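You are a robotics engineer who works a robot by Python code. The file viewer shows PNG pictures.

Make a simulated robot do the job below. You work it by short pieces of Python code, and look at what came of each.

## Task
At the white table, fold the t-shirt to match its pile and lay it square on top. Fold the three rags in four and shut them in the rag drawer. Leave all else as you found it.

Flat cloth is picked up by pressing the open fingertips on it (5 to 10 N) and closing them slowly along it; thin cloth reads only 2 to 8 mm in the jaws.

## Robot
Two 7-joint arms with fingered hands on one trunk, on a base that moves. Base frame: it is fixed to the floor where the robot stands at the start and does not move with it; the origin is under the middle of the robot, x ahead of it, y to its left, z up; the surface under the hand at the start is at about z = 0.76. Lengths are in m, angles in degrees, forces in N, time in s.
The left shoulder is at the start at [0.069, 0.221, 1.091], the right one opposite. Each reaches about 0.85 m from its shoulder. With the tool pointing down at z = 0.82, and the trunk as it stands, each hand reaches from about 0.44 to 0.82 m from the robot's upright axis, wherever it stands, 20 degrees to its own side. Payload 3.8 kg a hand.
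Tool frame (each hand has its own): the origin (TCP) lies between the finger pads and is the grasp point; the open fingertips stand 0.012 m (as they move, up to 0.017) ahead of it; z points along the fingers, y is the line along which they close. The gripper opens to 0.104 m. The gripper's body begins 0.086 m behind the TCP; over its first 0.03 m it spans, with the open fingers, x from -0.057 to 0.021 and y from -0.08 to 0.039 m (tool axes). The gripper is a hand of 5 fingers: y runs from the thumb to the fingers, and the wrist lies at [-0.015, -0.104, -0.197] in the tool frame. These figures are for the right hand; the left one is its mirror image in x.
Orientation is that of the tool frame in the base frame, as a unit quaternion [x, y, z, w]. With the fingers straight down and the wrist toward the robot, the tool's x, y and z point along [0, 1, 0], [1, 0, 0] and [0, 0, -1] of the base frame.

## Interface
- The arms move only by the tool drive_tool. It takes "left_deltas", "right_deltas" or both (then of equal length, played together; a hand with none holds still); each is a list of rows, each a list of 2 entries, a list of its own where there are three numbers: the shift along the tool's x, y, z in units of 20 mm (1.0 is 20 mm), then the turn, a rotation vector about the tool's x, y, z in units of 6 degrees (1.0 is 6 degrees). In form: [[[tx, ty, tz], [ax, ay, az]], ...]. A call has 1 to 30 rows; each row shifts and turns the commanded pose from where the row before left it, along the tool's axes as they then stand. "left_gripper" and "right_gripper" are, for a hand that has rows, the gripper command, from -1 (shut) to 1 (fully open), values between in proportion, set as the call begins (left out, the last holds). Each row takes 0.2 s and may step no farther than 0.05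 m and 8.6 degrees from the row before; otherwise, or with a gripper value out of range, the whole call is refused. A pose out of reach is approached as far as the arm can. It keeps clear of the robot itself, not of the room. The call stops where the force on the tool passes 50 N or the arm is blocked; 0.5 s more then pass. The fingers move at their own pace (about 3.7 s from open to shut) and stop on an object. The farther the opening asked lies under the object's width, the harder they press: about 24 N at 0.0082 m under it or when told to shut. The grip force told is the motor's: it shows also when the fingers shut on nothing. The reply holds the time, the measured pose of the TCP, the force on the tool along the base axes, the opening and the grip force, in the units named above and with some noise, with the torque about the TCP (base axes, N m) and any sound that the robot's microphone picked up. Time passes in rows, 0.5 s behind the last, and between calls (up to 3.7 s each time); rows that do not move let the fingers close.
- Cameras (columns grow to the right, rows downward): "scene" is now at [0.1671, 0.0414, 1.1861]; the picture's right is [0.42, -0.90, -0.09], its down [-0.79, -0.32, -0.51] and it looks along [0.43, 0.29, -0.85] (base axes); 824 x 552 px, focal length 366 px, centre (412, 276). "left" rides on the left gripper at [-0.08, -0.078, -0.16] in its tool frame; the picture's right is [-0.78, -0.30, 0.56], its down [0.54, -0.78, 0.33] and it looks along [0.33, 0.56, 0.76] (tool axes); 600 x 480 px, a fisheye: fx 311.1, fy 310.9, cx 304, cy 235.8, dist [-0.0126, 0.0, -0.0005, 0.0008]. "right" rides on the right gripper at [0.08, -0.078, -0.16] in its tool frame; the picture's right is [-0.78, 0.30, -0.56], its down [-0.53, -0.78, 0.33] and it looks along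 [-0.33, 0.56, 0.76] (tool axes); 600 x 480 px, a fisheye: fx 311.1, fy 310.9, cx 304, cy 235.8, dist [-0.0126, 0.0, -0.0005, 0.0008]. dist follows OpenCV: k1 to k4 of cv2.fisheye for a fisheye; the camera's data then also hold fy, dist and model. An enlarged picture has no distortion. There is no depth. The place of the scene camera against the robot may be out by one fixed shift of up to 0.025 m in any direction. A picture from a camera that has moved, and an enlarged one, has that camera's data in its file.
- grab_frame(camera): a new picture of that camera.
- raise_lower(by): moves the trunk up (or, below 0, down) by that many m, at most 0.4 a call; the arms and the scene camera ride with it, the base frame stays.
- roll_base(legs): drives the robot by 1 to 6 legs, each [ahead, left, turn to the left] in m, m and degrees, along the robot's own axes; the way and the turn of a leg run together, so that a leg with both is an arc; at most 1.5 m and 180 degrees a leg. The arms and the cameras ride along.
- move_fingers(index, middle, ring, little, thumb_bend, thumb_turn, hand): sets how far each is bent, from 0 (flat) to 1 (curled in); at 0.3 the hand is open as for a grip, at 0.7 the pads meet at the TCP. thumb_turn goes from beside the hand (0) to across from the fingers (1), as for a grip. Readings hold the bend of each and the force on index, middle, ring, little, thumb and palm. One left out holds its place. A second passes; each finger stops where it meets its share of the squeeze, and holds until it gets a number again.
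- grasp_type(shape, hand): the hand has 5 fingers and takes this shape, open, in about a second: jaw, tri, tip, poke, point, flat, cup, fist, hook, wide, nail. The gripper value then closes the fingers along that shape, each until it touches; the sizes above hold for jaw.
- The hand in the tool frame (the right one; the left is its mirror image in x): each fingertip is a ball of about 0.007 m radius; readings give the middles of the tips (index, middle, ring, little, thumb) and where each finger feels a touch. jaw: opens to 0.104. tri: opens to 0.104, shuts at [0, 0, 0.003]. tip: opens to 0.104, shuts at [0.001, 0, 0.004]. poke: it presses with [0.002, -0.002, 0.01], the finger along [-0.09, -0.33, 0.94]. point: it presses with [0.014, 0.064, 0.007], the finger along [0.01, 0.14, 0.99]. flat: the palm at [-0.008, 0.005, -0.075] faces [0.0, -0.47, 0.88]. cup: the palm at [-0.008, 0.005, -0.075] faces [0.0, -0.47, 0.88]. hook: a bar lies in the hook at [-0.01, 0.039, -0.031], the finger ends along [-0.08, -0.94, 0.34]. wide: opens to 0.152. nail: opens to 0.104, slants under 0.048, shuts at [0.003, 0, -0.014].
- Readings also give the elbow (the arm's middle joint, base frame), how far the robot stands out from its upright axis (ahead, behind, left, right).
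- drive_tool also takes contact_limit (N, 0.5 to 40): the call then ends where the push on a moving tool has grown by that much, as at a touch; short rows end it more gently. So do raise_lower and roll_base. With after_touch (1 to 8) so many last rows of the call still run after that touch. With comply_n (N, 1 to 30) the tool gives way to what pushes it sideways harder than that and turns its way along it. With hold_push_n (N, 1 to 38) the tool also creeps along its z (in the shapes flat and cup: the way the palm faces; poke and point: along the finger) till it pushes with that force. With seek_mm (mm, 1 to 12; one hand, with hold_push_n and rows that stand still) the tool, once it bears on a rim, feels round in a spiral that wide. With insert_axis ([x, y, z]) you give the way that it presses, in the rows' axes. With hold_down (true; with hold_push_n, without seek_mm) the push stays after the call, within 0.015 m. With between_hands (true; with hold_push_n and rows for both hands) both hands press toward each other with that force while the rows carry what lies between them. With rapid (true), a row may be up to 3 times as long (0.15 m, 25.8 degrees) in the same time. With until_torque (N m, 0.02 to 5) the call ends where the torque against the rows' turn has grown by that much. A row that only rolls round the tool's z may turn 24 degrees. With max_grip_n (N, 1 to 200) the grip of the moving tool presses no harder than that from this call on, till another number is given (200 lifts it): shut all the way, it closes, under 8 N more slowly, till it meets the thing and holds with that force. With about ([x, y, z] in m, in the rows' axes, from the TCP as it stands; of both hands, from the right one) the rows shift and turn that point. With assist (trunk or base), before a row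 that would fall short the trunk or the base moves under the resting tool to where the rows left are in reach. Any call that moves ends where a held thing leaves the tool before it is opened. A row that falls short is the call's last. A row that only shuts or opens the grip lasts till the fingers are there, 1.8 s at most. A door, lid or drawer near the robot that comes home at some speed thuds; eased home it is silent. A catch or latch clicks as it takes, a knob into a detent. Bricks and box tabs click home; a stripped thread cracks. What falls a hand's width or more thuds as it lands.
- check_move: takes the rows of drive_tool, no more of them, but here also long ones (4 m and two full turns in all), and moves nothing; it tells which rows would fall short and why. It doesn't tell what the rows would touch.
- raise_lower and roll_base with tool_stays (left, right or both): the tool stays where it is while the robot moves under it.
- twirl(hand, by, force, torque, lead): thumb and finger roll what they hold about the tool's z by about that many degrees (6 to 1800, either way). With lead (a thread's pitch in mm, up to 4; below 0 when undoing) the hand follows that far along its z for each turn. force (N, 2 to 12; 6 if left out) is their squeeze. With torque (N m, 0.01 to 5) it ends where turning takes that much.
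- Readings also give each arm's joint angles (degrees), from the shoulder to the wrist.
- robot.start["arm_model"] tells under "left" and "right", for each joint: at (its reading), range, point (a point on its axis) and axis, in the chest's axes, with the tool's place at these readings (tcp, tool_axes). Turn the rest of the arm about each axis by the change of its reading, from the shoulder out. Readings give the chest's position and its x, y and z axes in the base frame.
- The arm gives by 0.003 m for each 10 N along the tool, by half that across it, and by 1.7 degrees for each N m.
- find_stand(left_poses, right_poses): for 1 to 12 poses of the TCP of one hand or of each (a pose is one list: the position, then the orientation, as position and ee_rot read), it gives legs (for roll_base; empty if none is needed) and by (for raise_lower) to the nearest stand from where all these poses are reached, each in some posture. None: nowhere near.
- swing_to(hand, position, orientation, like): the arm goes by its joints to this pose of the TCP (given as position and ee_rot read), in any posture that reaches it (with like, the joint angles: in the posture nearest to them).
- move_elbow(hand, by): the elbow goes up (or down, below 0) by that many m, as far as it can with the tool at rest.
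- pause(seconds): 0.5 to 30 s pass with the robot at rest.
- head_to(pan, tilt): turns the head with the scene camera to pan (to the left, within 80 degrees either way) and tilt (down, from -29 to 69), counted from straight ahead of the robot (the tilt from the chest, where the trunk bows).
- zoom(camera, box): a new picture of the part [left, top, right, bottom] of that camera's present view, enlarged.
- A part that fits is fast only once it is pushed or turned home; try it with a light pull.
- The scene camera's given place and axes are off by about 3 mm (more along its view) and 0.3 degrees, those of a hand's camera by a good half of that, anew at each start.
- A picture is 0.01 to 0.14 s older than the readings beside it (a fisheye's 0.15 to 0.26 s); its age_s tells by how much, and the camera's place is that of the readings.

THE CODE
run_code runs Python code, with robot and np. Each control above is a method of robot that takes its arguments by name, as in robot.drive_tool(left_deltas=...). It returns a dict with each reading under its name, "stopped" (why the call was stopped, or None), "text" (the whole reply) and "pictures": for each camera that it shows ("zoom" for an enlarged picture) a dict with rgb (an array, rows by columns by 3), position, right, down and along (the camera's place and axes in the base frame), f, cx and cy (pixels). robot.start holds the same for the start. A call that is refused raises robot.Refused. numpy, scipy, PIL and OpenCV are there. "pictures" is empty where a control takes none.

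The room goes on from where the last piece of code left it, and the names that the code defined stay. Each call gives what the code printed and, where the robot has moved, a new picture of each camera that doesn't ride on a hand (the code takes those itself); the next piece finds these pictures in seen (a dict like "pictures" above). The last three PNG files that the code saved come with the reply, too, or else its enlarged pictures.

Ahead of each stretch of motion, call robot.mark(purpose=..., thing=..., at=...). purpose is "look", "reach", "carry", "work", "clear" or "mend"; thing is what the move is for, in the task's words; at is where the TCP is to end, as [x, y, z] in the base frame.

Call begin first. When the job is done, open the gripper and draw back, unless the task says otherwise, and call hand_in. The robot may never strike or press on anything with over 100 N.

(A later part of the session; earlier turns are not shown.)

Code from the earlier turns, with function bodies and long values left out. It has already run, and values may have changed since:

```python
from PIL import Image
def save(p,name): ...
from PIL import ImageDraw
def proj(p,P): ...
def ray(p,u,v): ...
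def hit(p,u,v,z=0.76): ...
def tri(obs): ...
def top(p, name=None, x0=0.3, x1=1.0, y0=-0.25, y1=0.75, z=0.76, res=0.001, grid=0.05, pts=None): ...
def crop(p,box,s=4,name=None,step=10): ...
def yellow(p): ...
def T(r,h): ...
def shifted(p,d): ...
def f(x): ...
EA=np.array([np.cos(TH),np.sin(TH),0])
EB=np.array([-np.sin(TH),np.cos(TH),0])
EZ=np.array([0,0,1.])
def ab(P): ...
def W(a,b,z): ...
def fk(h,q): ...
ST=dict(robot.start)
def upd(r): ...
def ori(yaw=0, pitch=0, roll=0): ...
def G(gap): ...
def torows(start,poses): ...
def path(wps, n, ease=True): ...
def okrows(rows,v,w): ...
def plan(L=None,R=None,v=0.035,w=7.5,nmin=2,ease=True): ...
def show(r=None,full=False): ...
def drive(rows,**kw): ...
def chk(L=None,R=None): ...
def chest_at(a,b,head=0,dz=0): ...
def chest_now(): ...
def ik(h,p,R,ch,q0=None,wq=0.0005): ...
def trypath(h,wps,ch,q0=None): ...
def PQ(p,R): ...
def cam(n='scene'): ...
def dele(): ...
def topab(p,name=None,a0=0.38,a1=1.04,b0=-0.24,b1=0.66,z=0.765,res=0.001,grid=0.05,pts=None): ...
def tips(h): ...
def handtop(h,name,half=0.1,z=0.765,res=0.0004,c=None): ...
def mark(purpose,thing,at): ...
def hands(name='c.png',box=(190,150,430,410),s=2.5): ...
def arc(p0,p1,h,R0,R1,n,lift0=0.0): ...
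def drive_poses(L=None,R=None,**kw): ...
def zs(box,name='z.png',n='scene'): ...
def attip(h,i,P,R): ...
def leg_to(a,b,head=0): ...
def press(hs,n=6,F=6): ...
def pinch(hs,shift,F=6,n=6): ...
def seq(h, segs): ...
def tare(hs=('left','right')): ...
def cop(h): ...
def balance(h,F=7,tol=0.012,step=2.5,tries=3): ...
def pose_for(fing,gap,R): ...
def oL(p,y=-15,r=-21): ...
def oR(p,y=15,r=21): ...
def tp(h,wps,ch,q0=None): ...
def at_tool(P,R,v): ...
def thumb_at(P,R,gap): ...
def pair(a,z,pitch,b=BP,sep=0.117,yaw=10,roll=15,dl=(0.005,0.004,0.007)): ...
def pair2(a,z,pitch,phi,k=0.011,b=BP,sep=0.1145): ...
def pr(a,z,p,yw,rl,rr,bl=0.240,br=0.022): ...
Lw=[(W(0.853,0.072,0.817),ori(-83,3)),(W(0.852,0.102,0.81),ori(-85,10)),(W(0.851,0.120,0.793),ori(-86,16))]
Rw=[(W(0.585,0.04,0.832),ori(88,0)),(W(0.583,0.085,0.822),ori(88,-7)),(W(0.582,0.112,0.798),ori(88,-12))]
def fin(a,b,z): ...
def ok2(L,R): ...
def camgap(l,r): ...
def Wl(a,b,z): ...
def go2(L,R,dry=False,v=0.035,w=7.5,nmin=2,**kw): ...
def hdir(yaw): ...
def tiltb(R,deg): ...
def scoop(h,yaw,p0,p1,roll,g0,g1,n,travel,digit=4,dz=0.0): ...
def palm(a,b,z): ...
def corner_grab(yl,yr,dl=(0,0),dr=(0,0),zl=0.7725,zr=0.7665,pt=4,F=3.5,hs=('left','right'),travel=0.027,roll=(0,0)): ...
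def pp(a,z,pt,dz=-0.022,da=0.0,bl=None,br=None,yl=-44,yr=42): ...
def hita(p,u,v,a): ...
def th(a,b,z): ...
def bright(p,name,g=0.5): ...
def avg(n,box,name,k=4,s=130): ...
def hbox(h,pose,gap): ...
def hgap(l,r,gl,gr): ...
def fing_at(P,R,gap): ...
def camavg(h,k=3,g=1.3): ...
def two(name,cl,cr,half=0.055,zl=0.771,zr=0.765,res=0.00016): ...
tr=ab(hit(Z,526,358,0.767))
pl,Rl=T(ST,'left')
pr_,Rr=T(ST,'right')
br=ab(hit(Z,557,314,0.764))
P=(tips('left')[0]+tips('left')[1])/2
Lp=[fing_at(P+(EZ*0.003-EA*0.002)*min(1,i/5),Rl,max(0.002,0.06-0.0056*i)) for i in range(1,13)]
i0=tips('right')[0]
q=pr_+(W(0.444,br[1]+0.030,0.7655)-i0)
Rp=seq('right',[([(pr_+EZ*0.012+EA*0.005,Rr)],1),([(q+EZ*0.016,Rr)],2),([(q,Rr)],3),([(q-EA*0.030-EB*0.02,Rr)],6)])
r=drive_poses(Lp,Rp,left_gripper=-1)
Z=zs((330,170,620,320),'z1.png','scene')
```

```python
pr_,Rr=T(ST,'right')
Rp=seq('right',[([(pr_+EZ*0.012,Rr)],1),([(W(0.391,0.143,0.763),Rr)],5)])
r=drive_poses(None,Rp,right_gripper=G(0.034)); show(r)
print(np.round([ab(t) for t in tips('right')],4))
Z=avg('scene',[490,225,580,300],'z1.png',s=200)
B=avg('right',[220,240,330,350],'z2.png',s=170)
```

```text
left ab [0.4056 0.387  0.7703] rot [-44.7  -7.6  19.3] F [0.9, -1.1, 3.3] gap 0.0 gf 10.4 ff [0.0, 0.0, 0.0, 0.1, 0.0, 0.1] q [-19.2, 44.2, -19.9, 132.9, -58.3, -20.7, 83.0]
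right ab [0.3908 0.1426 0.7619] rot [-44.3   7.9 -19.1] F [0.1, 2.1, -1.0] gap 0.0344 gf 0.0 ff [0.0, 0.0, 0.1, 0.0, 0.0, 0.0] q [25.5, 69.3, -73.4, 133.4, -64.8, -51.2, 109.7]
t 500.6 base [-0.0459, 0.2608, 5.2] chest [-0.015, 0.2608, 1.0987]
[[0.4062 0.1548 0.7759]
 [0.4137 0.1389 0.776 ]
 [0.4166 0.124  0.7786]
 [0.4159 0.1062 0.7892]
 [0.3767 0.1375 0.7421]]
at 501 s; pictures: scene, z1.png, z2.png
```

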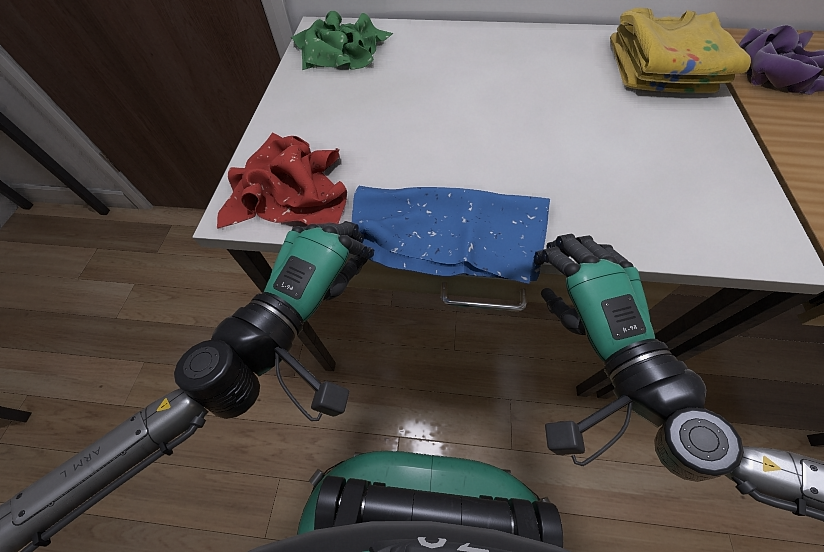

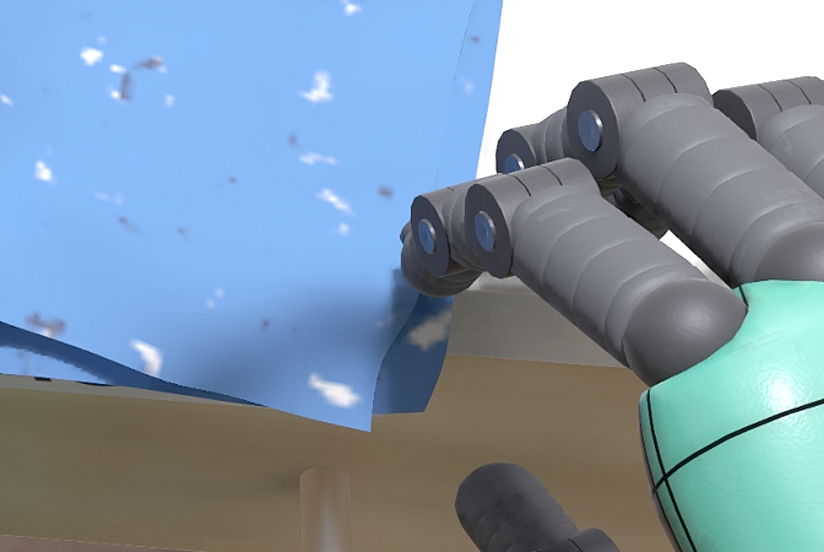

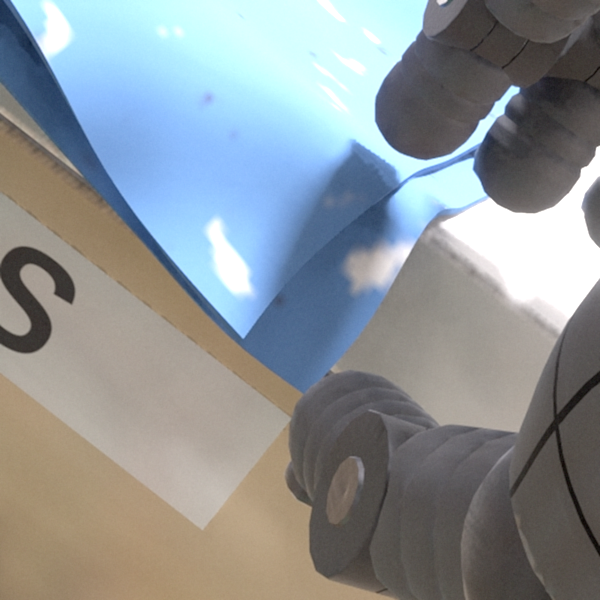

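```python
for o in ([(Z,425,411),(B,304,391)],[(Z,371,431),(B,243,337)],[(Z,432,331),(B,372,268)],[(Z,497,500),(B,340,420)]):
    X,res=tri(o); print(np.round(ab(X),4),res)
print(np.round(proj(B,tips('right')[4])),np.round(proj(Z,tips('right')[4])),np.round(proj(B,tips('right')[0])),np.round(proj(Z,tips('right')[0])))
```

```text
[0.4025 0.1462 0.7352] [0.0016 0.0016]
[0.3952 0.1573 0.739 ] [0.0017 0.0017]
[0.4096 0.1489 0.7518] [0.0017 0.0017]
[0.378  0.1407 0.7466] [0.0008 0.0008]
[343. 472.] [503. 520.] [429. 104.] [447. 272.]
at 501 s; pictures: none, as the robot has not moved
```

```python
Rr=ori(14,45,0); g_=0.058
def rt(a,b,z,g=g_): return thumb_at(W(a,b,z),Rr,g)
print(np.round(ab(rt(0.409,0.145,0.7235)[0]+Rr.apply([0,0.036,0.004])),4))
Rp=seq('right',[([rt(0.374,0.141,0.727)],4),([rt(0.395,0.144,0.7225),rt(0.409,0.145,0.7235)],4)])
r=drive_poses(None,Rp,right_gripper=G(g_)); show(r)
print(np.round([ab(t) for t in tips('right')],4))
Z=avg('scene',[490,225,580,300],'z1.png',s=200)
B=avg('right',[230,260,340,370],'z2.png',s=170)
```

```text
[0.4591 0.1575 0.7737]
left ab [0.4057 0.3871 0.7703] rot [-44.7  -7.6  19.3] F [0.8, -0.9, 3.5] gap 0.0 gf 10.2 ff [0.1, 0.1, 0.0, 0.0, 0.0, 0.0] q [-19.2, 44.2, -19.9, 133.0, -58.2, -20.7, 83.0]
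right ab [0.432  0.1514 0.7512] rot [-44.9   5.6 -13.3] F [0.0, 2.0, -1.0] gap 0.0566 gf 0.1 ff [0.0, 0.0, 0.0, 0.0, 0.0, 0.0] q [29.3, 60.2, -72.8, 126.9, -58.2, -55.0, 104.2]
t 502.6 base [-0.0459, 0.2608, 5.2] chest [-0.0149, 0.2609, 1.0986]
[[0.4579 0.1644 0.7732]
 [0.4621 0.1485 0.7739]
 [0.4637 0.1312 0.7757]
 [0.4605 0.1146 0.7874]
 [0.4093 0.1459 0.7237]]
at 503 s; pictures: scene, z1.png, z2.png
```

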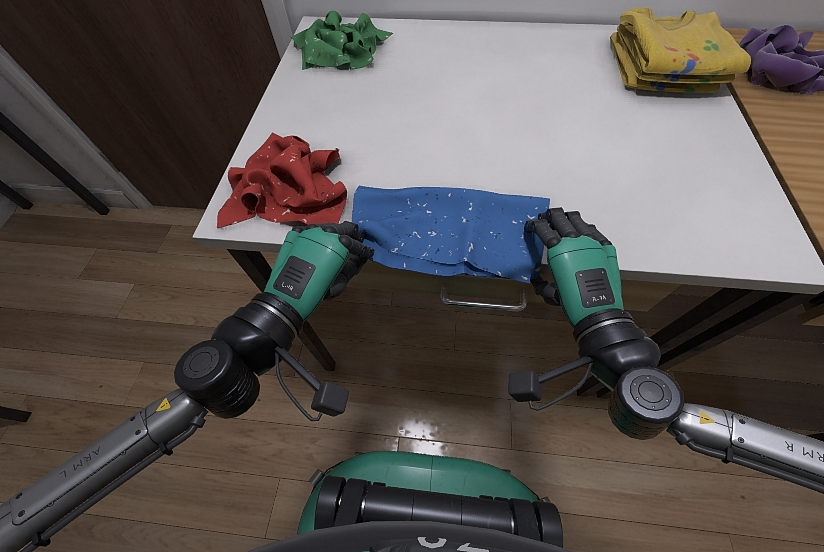

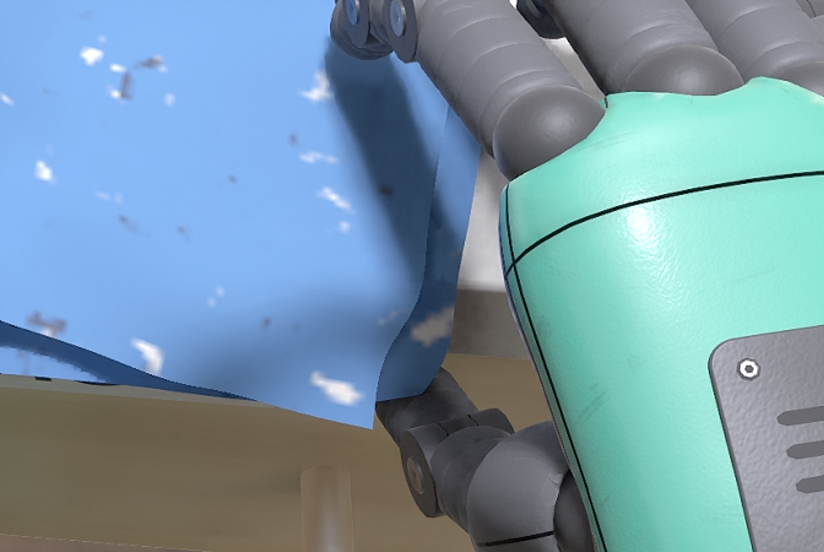

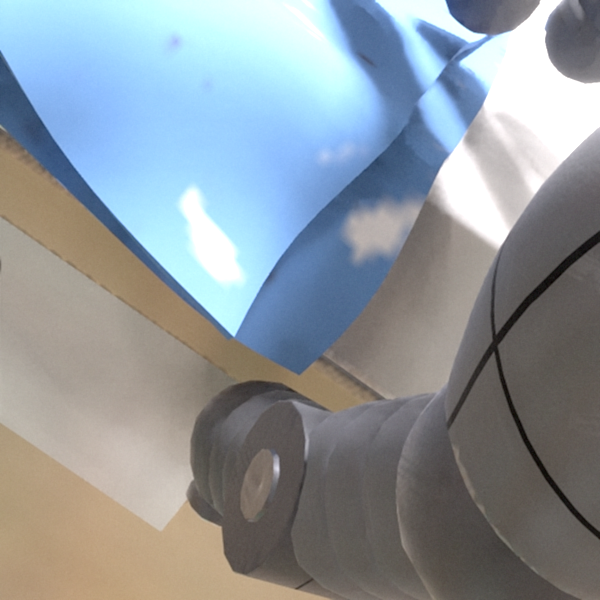

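```python
ai=np.interp(np.arange(1,13),[0,2,4,6,8,10,12],[0.409,0.4035,0.399,0.396,0.395,0.395,0.395]); zi=np.interp(np.arange(1,13),[0,2,4,6,8,10,12],[0.7235,0.7305,0.738,0.746,0.753,0.757,0.758])
Rp=[rt(ai[i-1],0.1455,zi[i-1],max(0.002,0.057-0.0056*i)) for i in range(1,13)]
r=drive_poses(None,Rp,right_gripper=-1); show(r)
B=avg('right',[230,240,340,350],'z2.png',s=170)
pl,Rl=T(ST,'left'); pr_,Rr2=T(ST,'right')
mark('work','blue rag',W(0.42,0.14,1.02))
r=go2([(pl+EZ*0.055+EA*0.012,ori(-20,38,0))],[(pr_+EZ*0.055+EA*0.012,ori(16,38,0))],nmin=4)
hands('c.png',(60,60,540,470),1.6)
Z=zs((330,150,620,300),'z1.png','scene')
```

```text
left ab [0.4056 0.3871 0.7703] rot [-44.7  -7.6  19.3] F [0.8, -0.9, 3.5] gap 0.0 gf 9.7 ff [0.1, 0.0, 0.1, 0.1, 0.0, 0.0] q [-19.2, 44.2, -19.9, 133.0, -58.2, -20.7, 83.0]
right ab [0.3984 0.1457 0.7651] rot [-44.9   5.6 -13.3] F [0.0, 2.0, -0.8] gap 0.0 gf 7.1 ff [0.0, 0.1, 0.1, 0.0, 0.1, 0.0] q [25.7, 64.7, -73.5, 133.4, -60.9, -58.2, 104.1]
t 505.5 base [-0.0459, 0.2608, 5.2] chest [-0.015, 0.2609, 1.0986]
n 4 camgap 0.188 tcpgap 0.242 ok
left ab [0.4176 0.3877 0.824 ] rot [-37.6  -6.6  19.5] F [1.0, -0.1, 0.1] gap 0.0 gf 9.5 ff [0.0, 0.0, 0.1, 0.1, 0.1, 0.1] q [-4.0, 60.7, -25.6, 143.0, -24.9, -38.0, 69.0]
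right ab [0.4113 0.1465 0.8197] rot [-37.9   4.9 -15.3] F [-0.1, 2.0, -1.2] gap 0.0 gf 10.2 ff [0.0, 0.0, 0.0, 0.0, 0.0, 0.1] q [33.1, 69.9, -67.4, 143.8, -34.8, -56.2, 89.2]
t 507.1 base [-0.046, 0.2608, 5.2] chest [-0.0147, 0.2611, 1.0986]
at 507 s; pictures: scene, z2.png, c.png, z1.png
```

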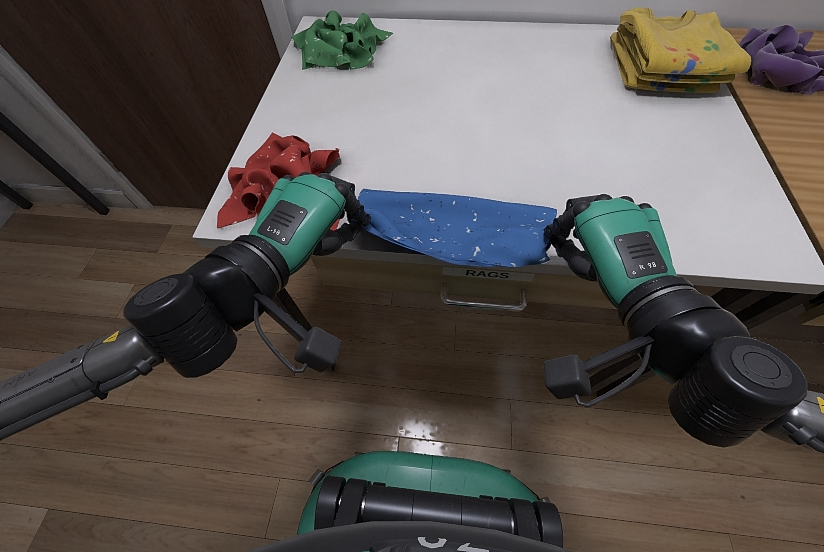

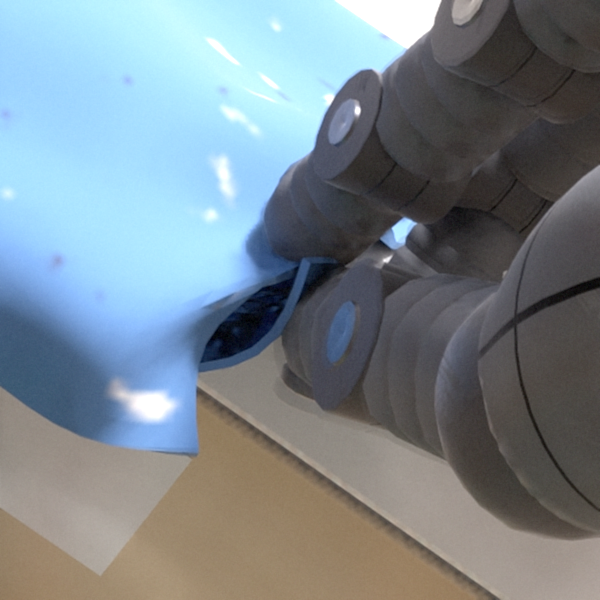

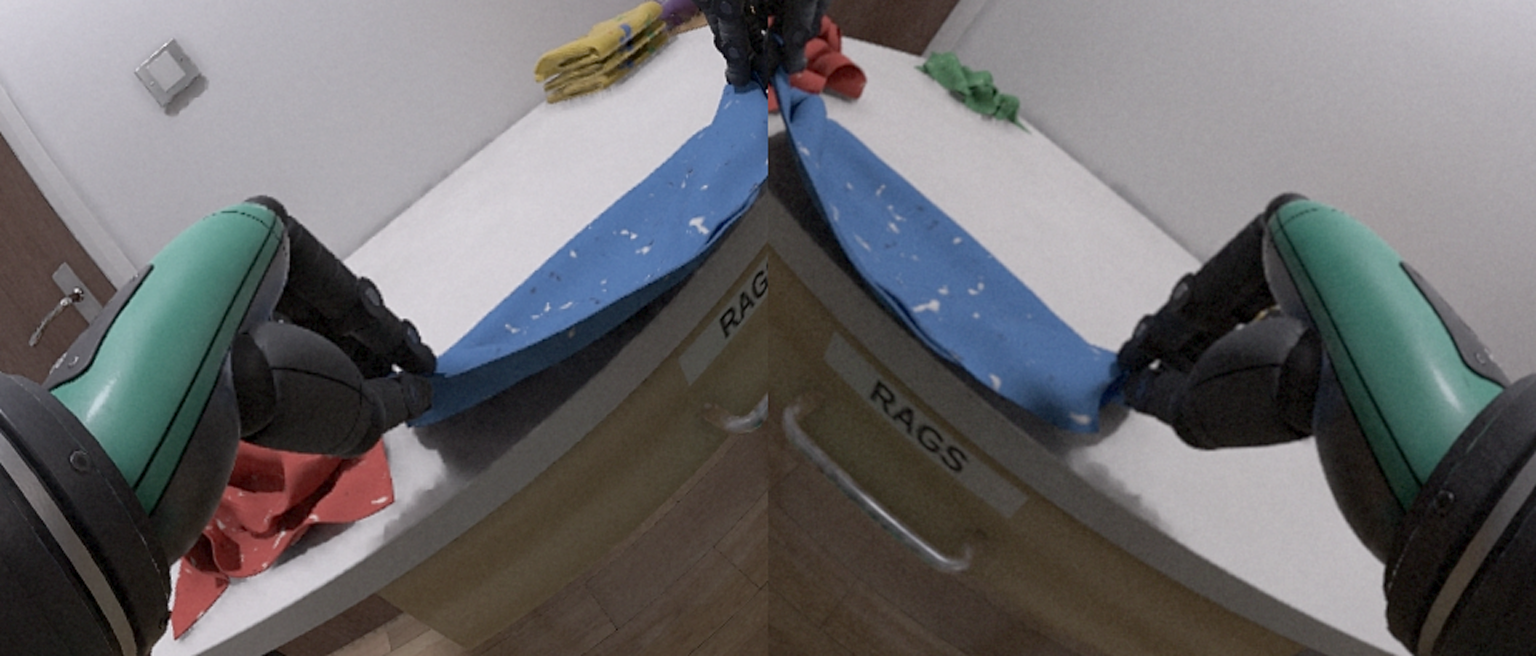

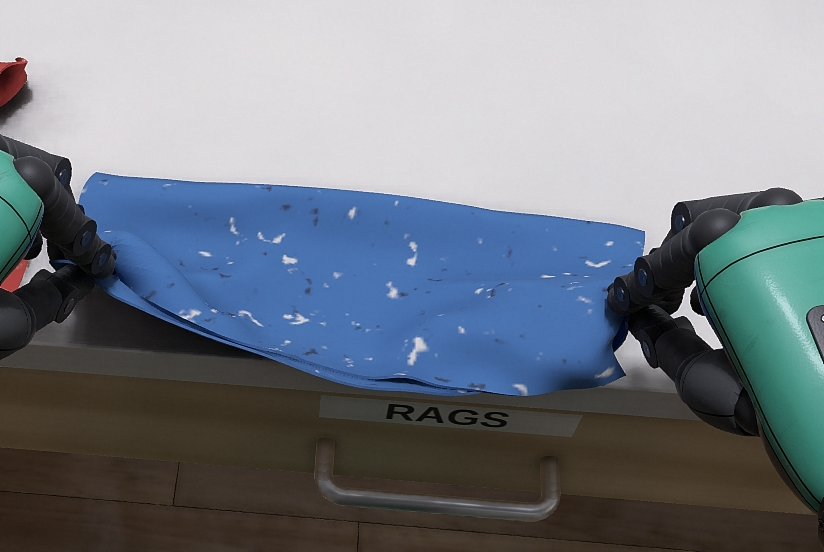

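```python
import inspect
show(ST)
```

```text
left ab [0.4176 0.3877 0.824 ] rot [-37.6  -6.6  19.5] F [1.0, -0.1, 0.1] gap 0.0 gf 9.5 ff [0.0, 0.0, 0.1, 0.1, 0.1, 0.1] q [-4.0, 60.7, -25.6, 143.0, -24.9, -38.0, 69.0]
right ab [0.4113 0.1465 0.8197] rot [-37.9   4.9 -15.3] F [-0.1, 2.0, -1.2] gap 0.0 gf 10.2 ff [0.0, 0.0, 0.0, 0.0, 0.0, 0.1] q [33.1, 69.9, -67.4, 143.8, -34.8, -56.2, 89.2]
t 507.1 base [-0.046, 0.2608, 5.2] chest [-0.0147, 0.2611, 1.0986]
at 507 s; pictures: none, as the robot has not moved
```

```python
p=cam('scene'); save(p,'s.png')
hands('c.png',box=(100,100,500,480),s=1.6)
z=avg('scene',(180,200,640,520),'z.png')
```

```text
at 507 s; pictures: s.png, c.png, z.png
```

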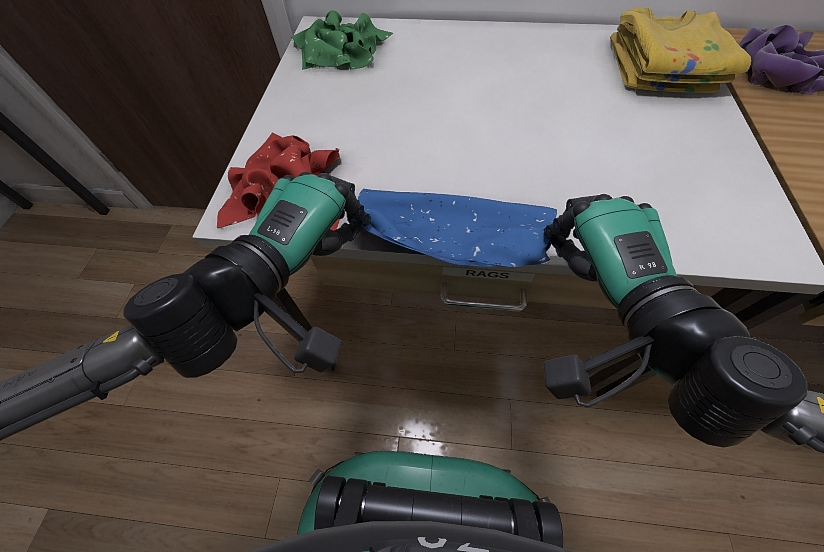

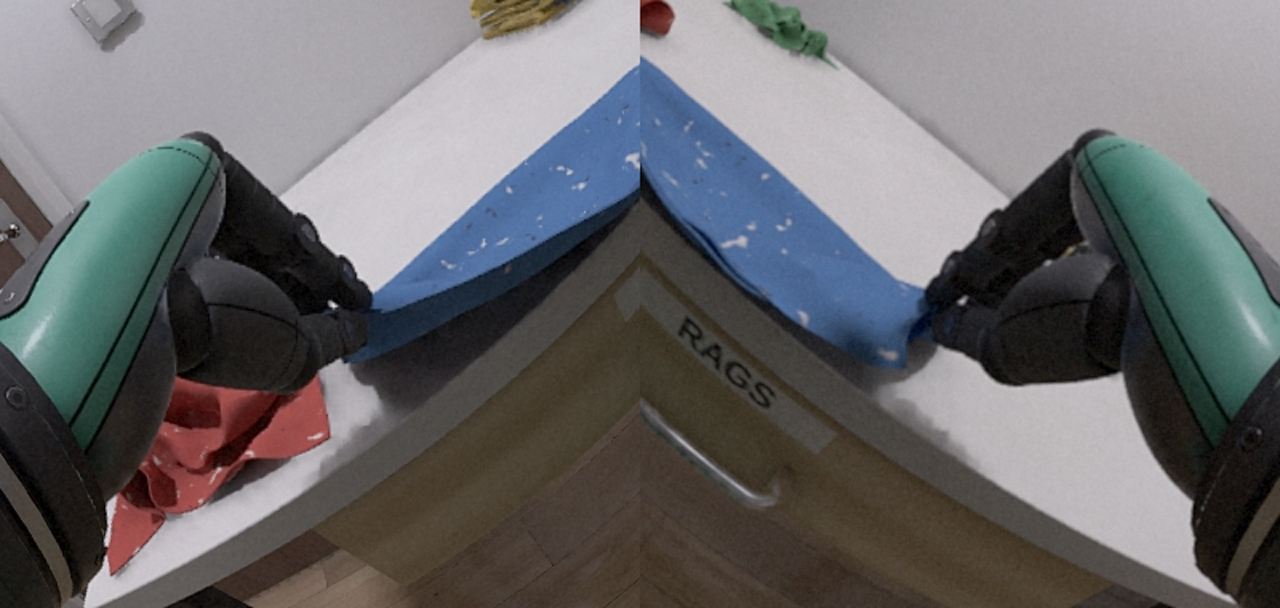

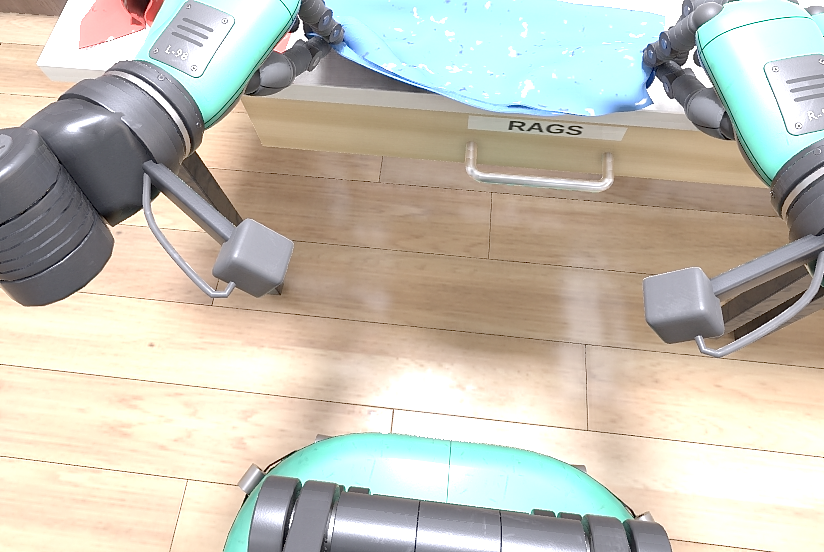

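```python
z=avg('scene',(490,180,610,280),'z.png',s=230)
z=avg('right',(230,250,380,370),'z2.png',s=160)
z=avg('scene',(310,170,430,270),'z3.png',s=230)
```

```text
at 507 s; pictures: z.png, z2.png, z3.png
```

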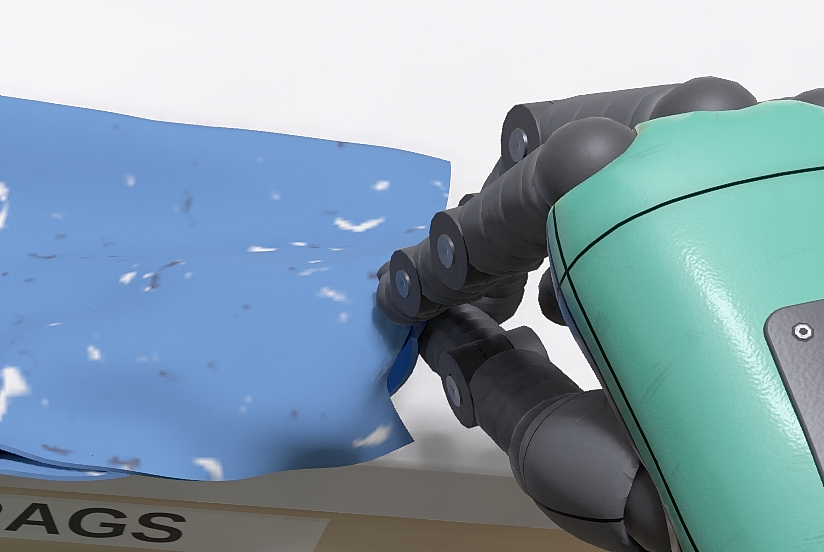

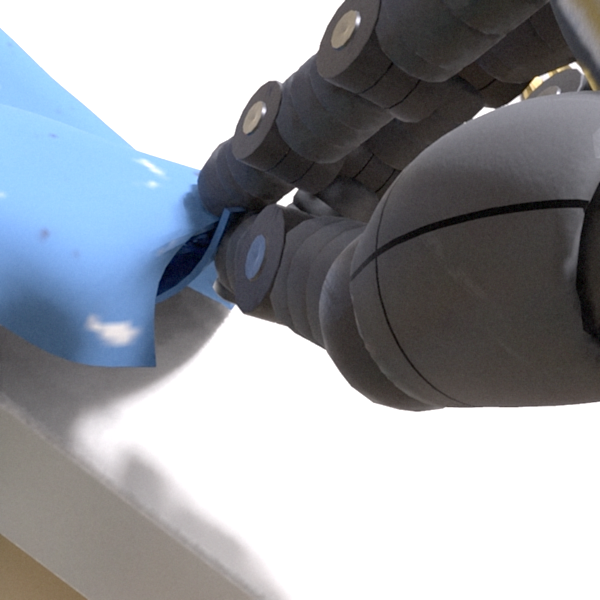

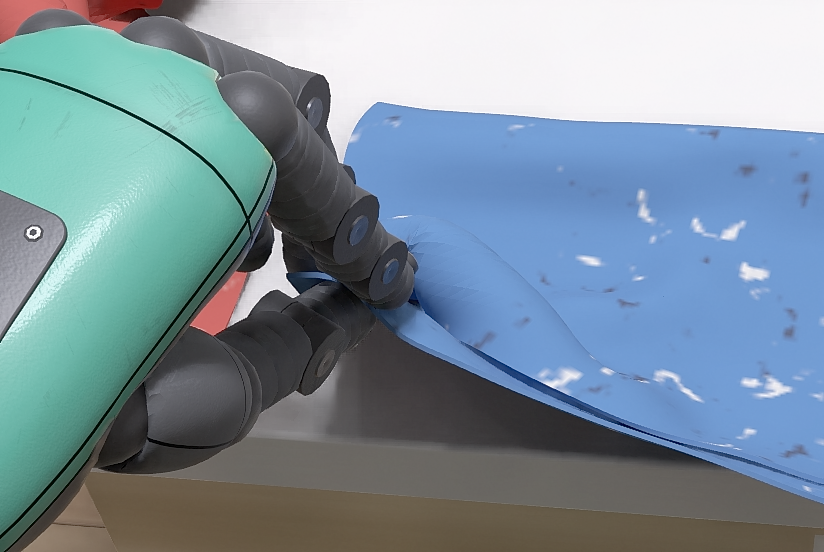

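```python
import os,glob,time
print(sorted([(os.path.basename(f),int(time.time()-os.path.getmtime(f))) for f in glob.glob('*.png')],key=lambda x:x[1])[:20])
print(tips('right'), ST['right_bend'], ST['right_fingertips'])
z=avg('scene',(520,205,590,255),'z.png',s=200)
I=Image.open('z.png'); D=ImageDraw.Draw(I)
for q in tips('right'):
    u=proj(z,np.array(q)); D.ellipse([u[0]-4,u[1]-4,u[0]+4,u[1]+4],outline=(255,0,0),width=2)
I.save('z.png')
z2=avg('right',(255,275,335,345),'z2.png',s=120)
I=Image.open('z2.png'); D=ImageDraw.Draw(I)
for q in tips('right'):
    u=proj(z2,np.array(q)); D.ellipse([u[0]-4,u[1]-4,u[0]+4,u[1]+4],outline=(255,0,0),width=2)
I.save('z2.png')
L=cam('left'); print(proj(L,T(ST,'right')[0]))
u=proj(L,T(ST,'right')[0]); z3=avg('left',(max(0,u[0]-50),u[1]-45,min(600,u[0]+40),u[1]+45),'z3.png',s=150)
```

```text
[('z3.png', 96), ('z2.png', 98), ('z.png', 99), ('c.png', 152), ('s.png', 153), ('z1.png', 193), ('h.png', 453), ('h2.png', 588), ('t1.png', 1037), ('c0.png', 1042), ('h1.png', 1087), ('z0.png', 1380), ('r.png', 2031), ('l.png', 2032), ('t3.png', 2218), ('t.png', 3772), ('a.png', 4204), ('d.png', 4455), ('b.png', 4456)]
[[0.40132444 0.19005919 0.81839421]
 [0.40345931 0.17280125 0.81921026]
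 [0.40647369 0.15737614 0.82041   ]
 [0.40654941 0.13993698 0.83072116]
 [0.39587946 0.1792025  0.81460811]] [0.68, 0.71, 0.72, 0.72, 0.7, 1.0] [[0.0062, 0.0047, 0.0053], [-0.0107, 0.0019, 0.0022], [-0.0262, 0.0005, -0.0003], [-0.0426, 0.002, -0.0121], [-0.002, -0.0047, 0.0028]]
[537.05235335  98.90029671]
at 507 s; pictures: z.png, z2.png, z3.png
```

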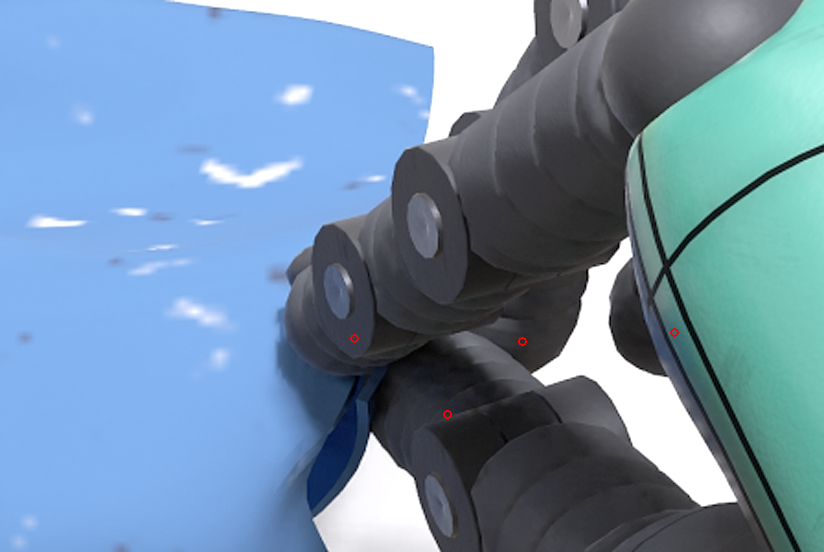

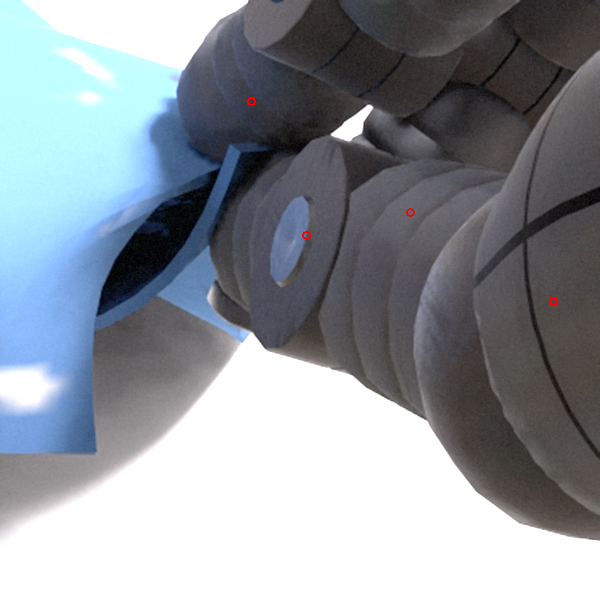

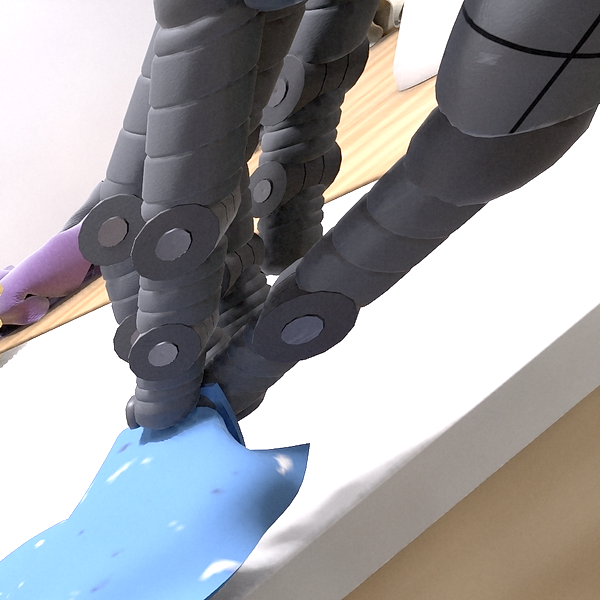

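```python
p=cam('scene')
print([np.round(ab(hit(p,u,0.767)),3) for u in [(362,190),(460,198),(557,208)]] if True else '')
mark('mend','blue rag',W(0.53,0.147,0.93))
Lw=[(W(0.465,0.389,0.875),ori(-20,34)),(W(0.535,0.390,0.937),ori(-20,28))]
Rw=[(W(0.460,0.146,0.868),ori(16,34)),(W(0.530,0.145,0.930),ori(16,28))]
r=go2(Lw,Rw,v=0.022)
z=avg('scene',(280,60,640,300),'z.png',s=230)
hands('c.png',box=(100,60,600,480),s=1.3)
```

```text
Traceback (most recent call last):
  File "code197", line 2, in <module>
    print([np.round(ab(hit(p,u,0.767)),3) for u in [(362,190),(460,198),(557,208)]] if True else '')
                       ~~~^^^^^^^^^^^
  File "code2", line 26, in hit
    w=ray(p,u,v); o=np.asarray(p['position']); return o+w*(z-o[2])/w[2]
  File "code2", line 22, in ray
    d=np.array([(u-p['cx'])/p['f'],(v-p['cy'])/p['f'],1.])
                 ~^~~~~~~~
TypeError: unsupported operand type(s) for -: 'tuple' and 'float'
at 507 s; pictures: none, as the robot has not moved
```

```python
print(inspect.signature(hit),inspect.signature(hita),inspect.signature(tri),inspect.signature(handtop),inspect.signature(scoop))
p=cam('scene')
print([np.round(ab(hit(p,u,v,0.767)),3) for u,v in [(362,190),(460,198),(557,208)]])
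mark('mend','blue rag',W(0.53,0.147,0.93))
Lw=[(W(0.465,0.389,0.875),ori(-20,34)),(W(0.535,0.390,0.937),ori(-20,28))]
Rw=[(W(0.460,0.146,0.868),ori(16,34)),(W(0.530,0.145,0.930),ori(16,28))]
r=go2(Lw,Rw,v=0.022)
z=avg('scene',(280,60,640,300),'z.png',s=230)
hands('c.png',box=(100,60,600,480),s=1.3)
```

```text
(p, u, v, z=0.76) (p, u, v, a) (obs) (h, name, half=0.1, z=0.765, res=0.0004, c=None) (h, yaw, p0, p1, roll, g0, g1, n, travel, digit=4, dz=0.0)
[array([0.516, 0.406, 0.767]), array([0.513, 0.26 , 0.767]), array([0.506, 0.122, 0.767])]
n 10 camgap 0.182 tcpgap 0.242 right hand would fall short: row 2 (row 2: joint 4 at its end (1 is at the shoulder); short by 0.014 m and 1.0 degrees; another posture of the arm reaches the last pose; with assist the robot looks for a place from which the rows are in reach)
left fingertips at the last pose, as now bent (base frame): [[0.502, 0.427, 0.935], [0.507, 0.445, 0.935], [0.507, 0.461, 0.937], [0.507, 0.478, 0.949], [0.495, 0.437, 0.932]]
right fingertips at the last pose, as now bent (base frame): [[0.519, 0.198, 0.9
at 507 s; pictures: scene, z.png, c.png
```

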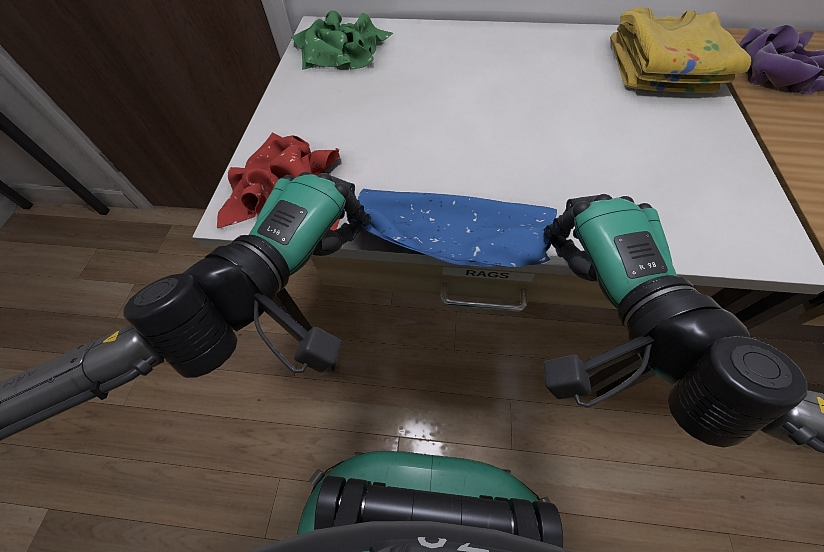

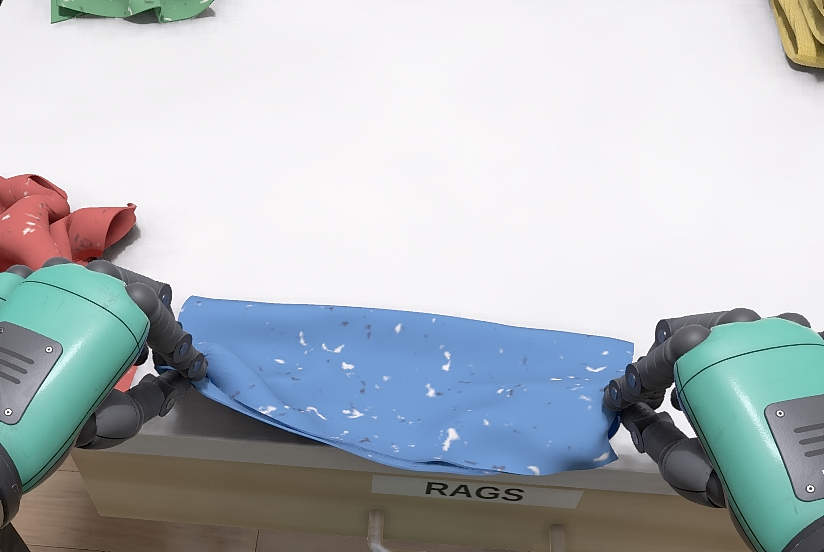

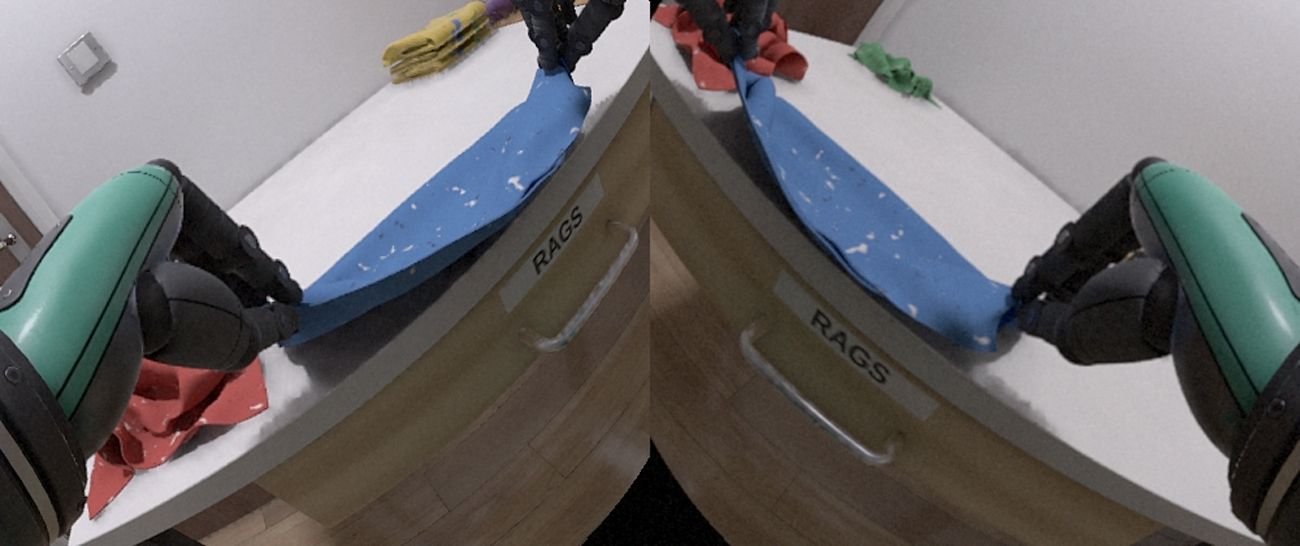

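```python
mark('mend','blue rag',T(ST,'right')[0])
r=robot.roll_base(legs=[[-0.075,0,0]],tool_stays='both'); upd(r); show(r)
mark('mend','blue rag',W(0.50,0.147,0.93))
Lw=[(W(0.450,0.389,0.880),ori(-20,34)),(W(0.510,0.390,0.937),ori(-20,28))]
Rw=[(W(0.445,0.146,0.873),ori(16,34)),(W(0.505,0.145,0.930),ori(16,28))]
r=go2(Lw,Rw,v=0.022)
z=avg('scene',(280,40,640,280),'z.png',s=230)
hands('c.png',box=(100,60,600,480),s=1.3)
```

```text
left ab [0.4185 0.3866 0.8235] rot [-37.7  -6.7  19.5] F [0.9, 0.0, -0.1] gap 0.0 gf 10.3 ff [0.0, 0.0, 0.0, 0.0, 0.0, 0.0] q [16.2, 55.3, -34.0, 130.7, -11.3, -36.0, 60.7]
right ab [0.41  0.145 0.82 ] rot [-37.4   4.9 -15.2] F [-0.1, 2.0, -1.2] gap 0.0 gf 10.6 ff [0.1, 0.1, 0.0, 0.0, 0.0, 0.0] q [42.3, 63.5, -64.9, 132.6, -22.5, -49.6, 83.9]
t 509.4 base [-0.1184, 0.2535, 5.1] chest [-0.0894, 0.2541, 1.0981]
n 9 camgap 0.182 tcpgap 0.242 ok
left ab [0.5099 0.3899 0.9368] rot [-27.9  -4.8  19.8] F [0.8, -0.3, -0.2] gap 0.0 gf 10.0 ff [0.0, 0.0, 0.0, 0.0, 0.0, 0.0] q [54.7, 49.8, -40.8, 117.9, 33.0, -54.6, 36.1]
right ab [0.5048 0.1449 0.9303] rot [-27.8   4.2 -15.9] F [-0.3, 1.6, -0.9] gap 0.0 gf 10.1 ff [0.1, 0.0, 0.0, 0.1, 0.0, 0.0] q [70.0, 55.0, -60.8, 119.7, 26.8, -54.5, 54.8]
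t 512.4 base [-0.1185, 0.2536, 5.1] chest [-0.0902, 0.2542, 1.0988]
at 512 s; pictures: scene, z.png, c.png
```

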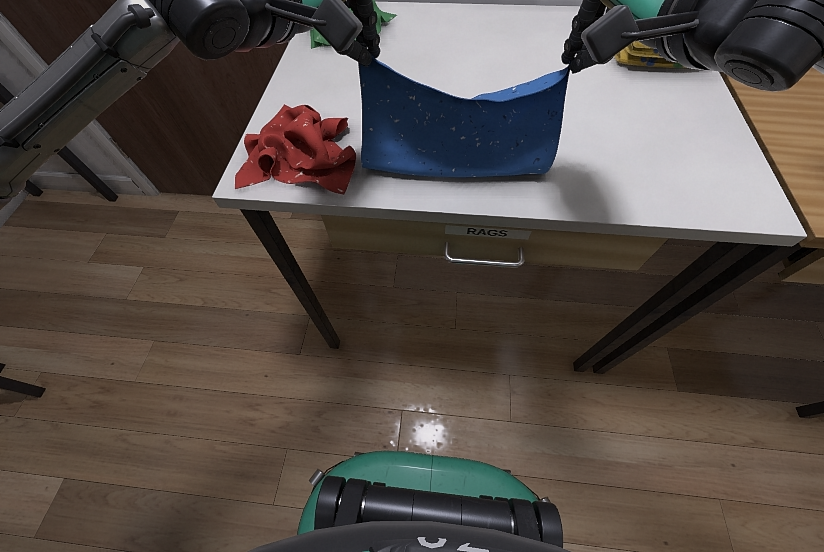

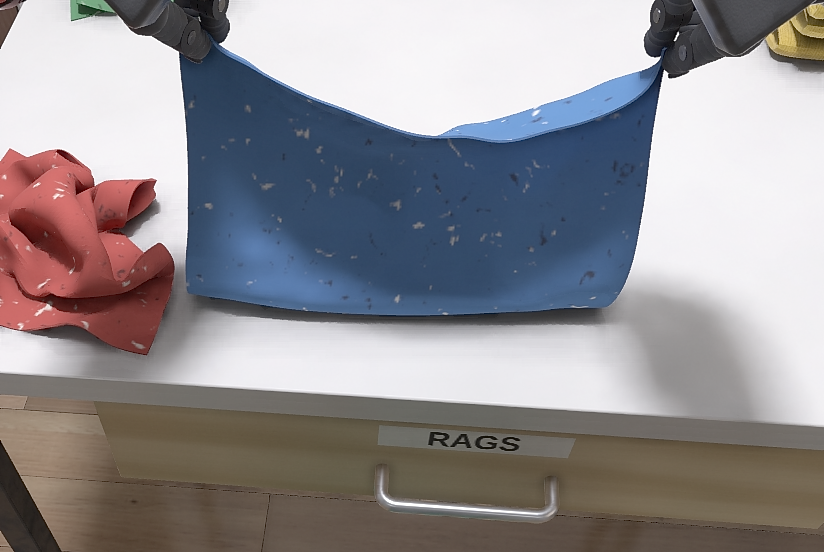

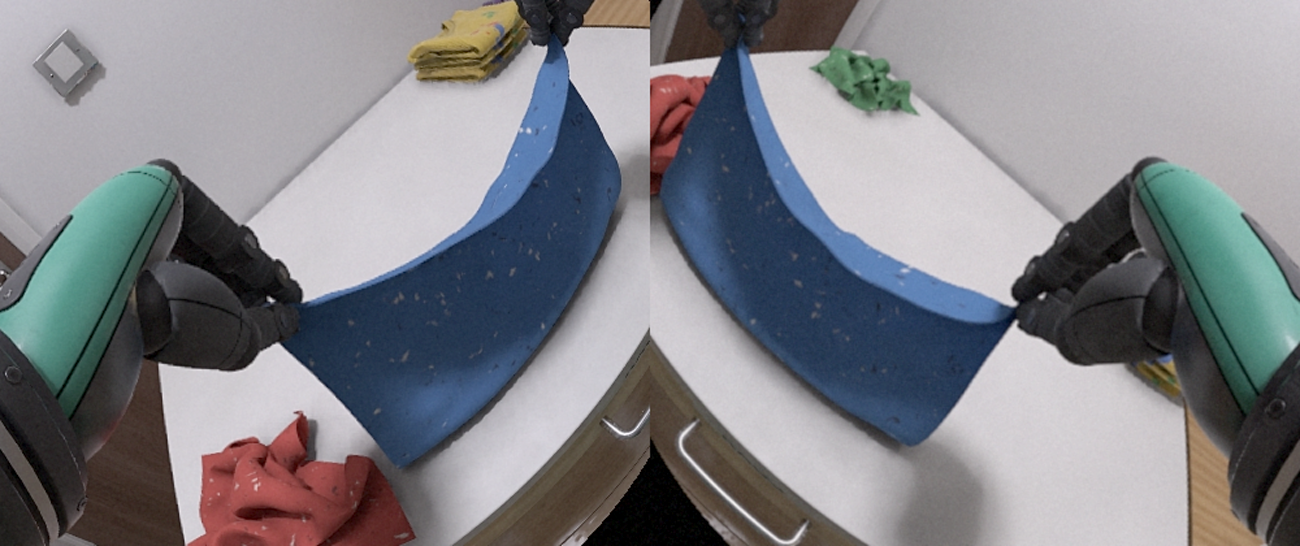

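```python
mark('mend','blue rag',W(0.42,0.145,1.05))
Lw=[(W(0.490,0.391,1.010),ori(-20,26)),(W(0.425,0.392,1.050),ori(-20,24))]
Rw=[(W(0.485,0.144,1.008),ori(16,26)),(W(0.420,0.143,1.052),ori(16,24))]
r=go2(Lw,Rw,v=0.028)
z=avg('scene',(250,0,670,280),'z.png',s=200)
hands('c.png',box=(100,0,600,480),s=1.3)
```

```text
n 7 camgap 0.181 tcpgap 0.245 ok
left ab [0.4248 0.3918 1.0519] rot [-23.5  -4.1  19.4] F [0.9, 0.0, -0.3] gap 0.0 gf 9.9 ff [0.0, 0.0, 0.1, 0.0, 0.0, 0.1] q [68.2, 53.8, -33.3, 131.5, 51.0, -78.1, 40.1]
right ab [0.4194 0.1445 1.0517] rot [-23.9   3.2 -15.6] F [-0.2, 1.5, -0.9] gap 0.0 gf 9.6 ff [0.0, 0.1, 0.1, 0.0, 0.0, 0.1] q [84.2, 58.4, -51.2, 133.2, 49.9, -76.5, 53.0]
t 515.0 base [-0.1185, 0.2536, 5.1] chest [-0.0899, 0.2543, 1.0983]
at 516 s; pictures: scene, z.png, c.png
```

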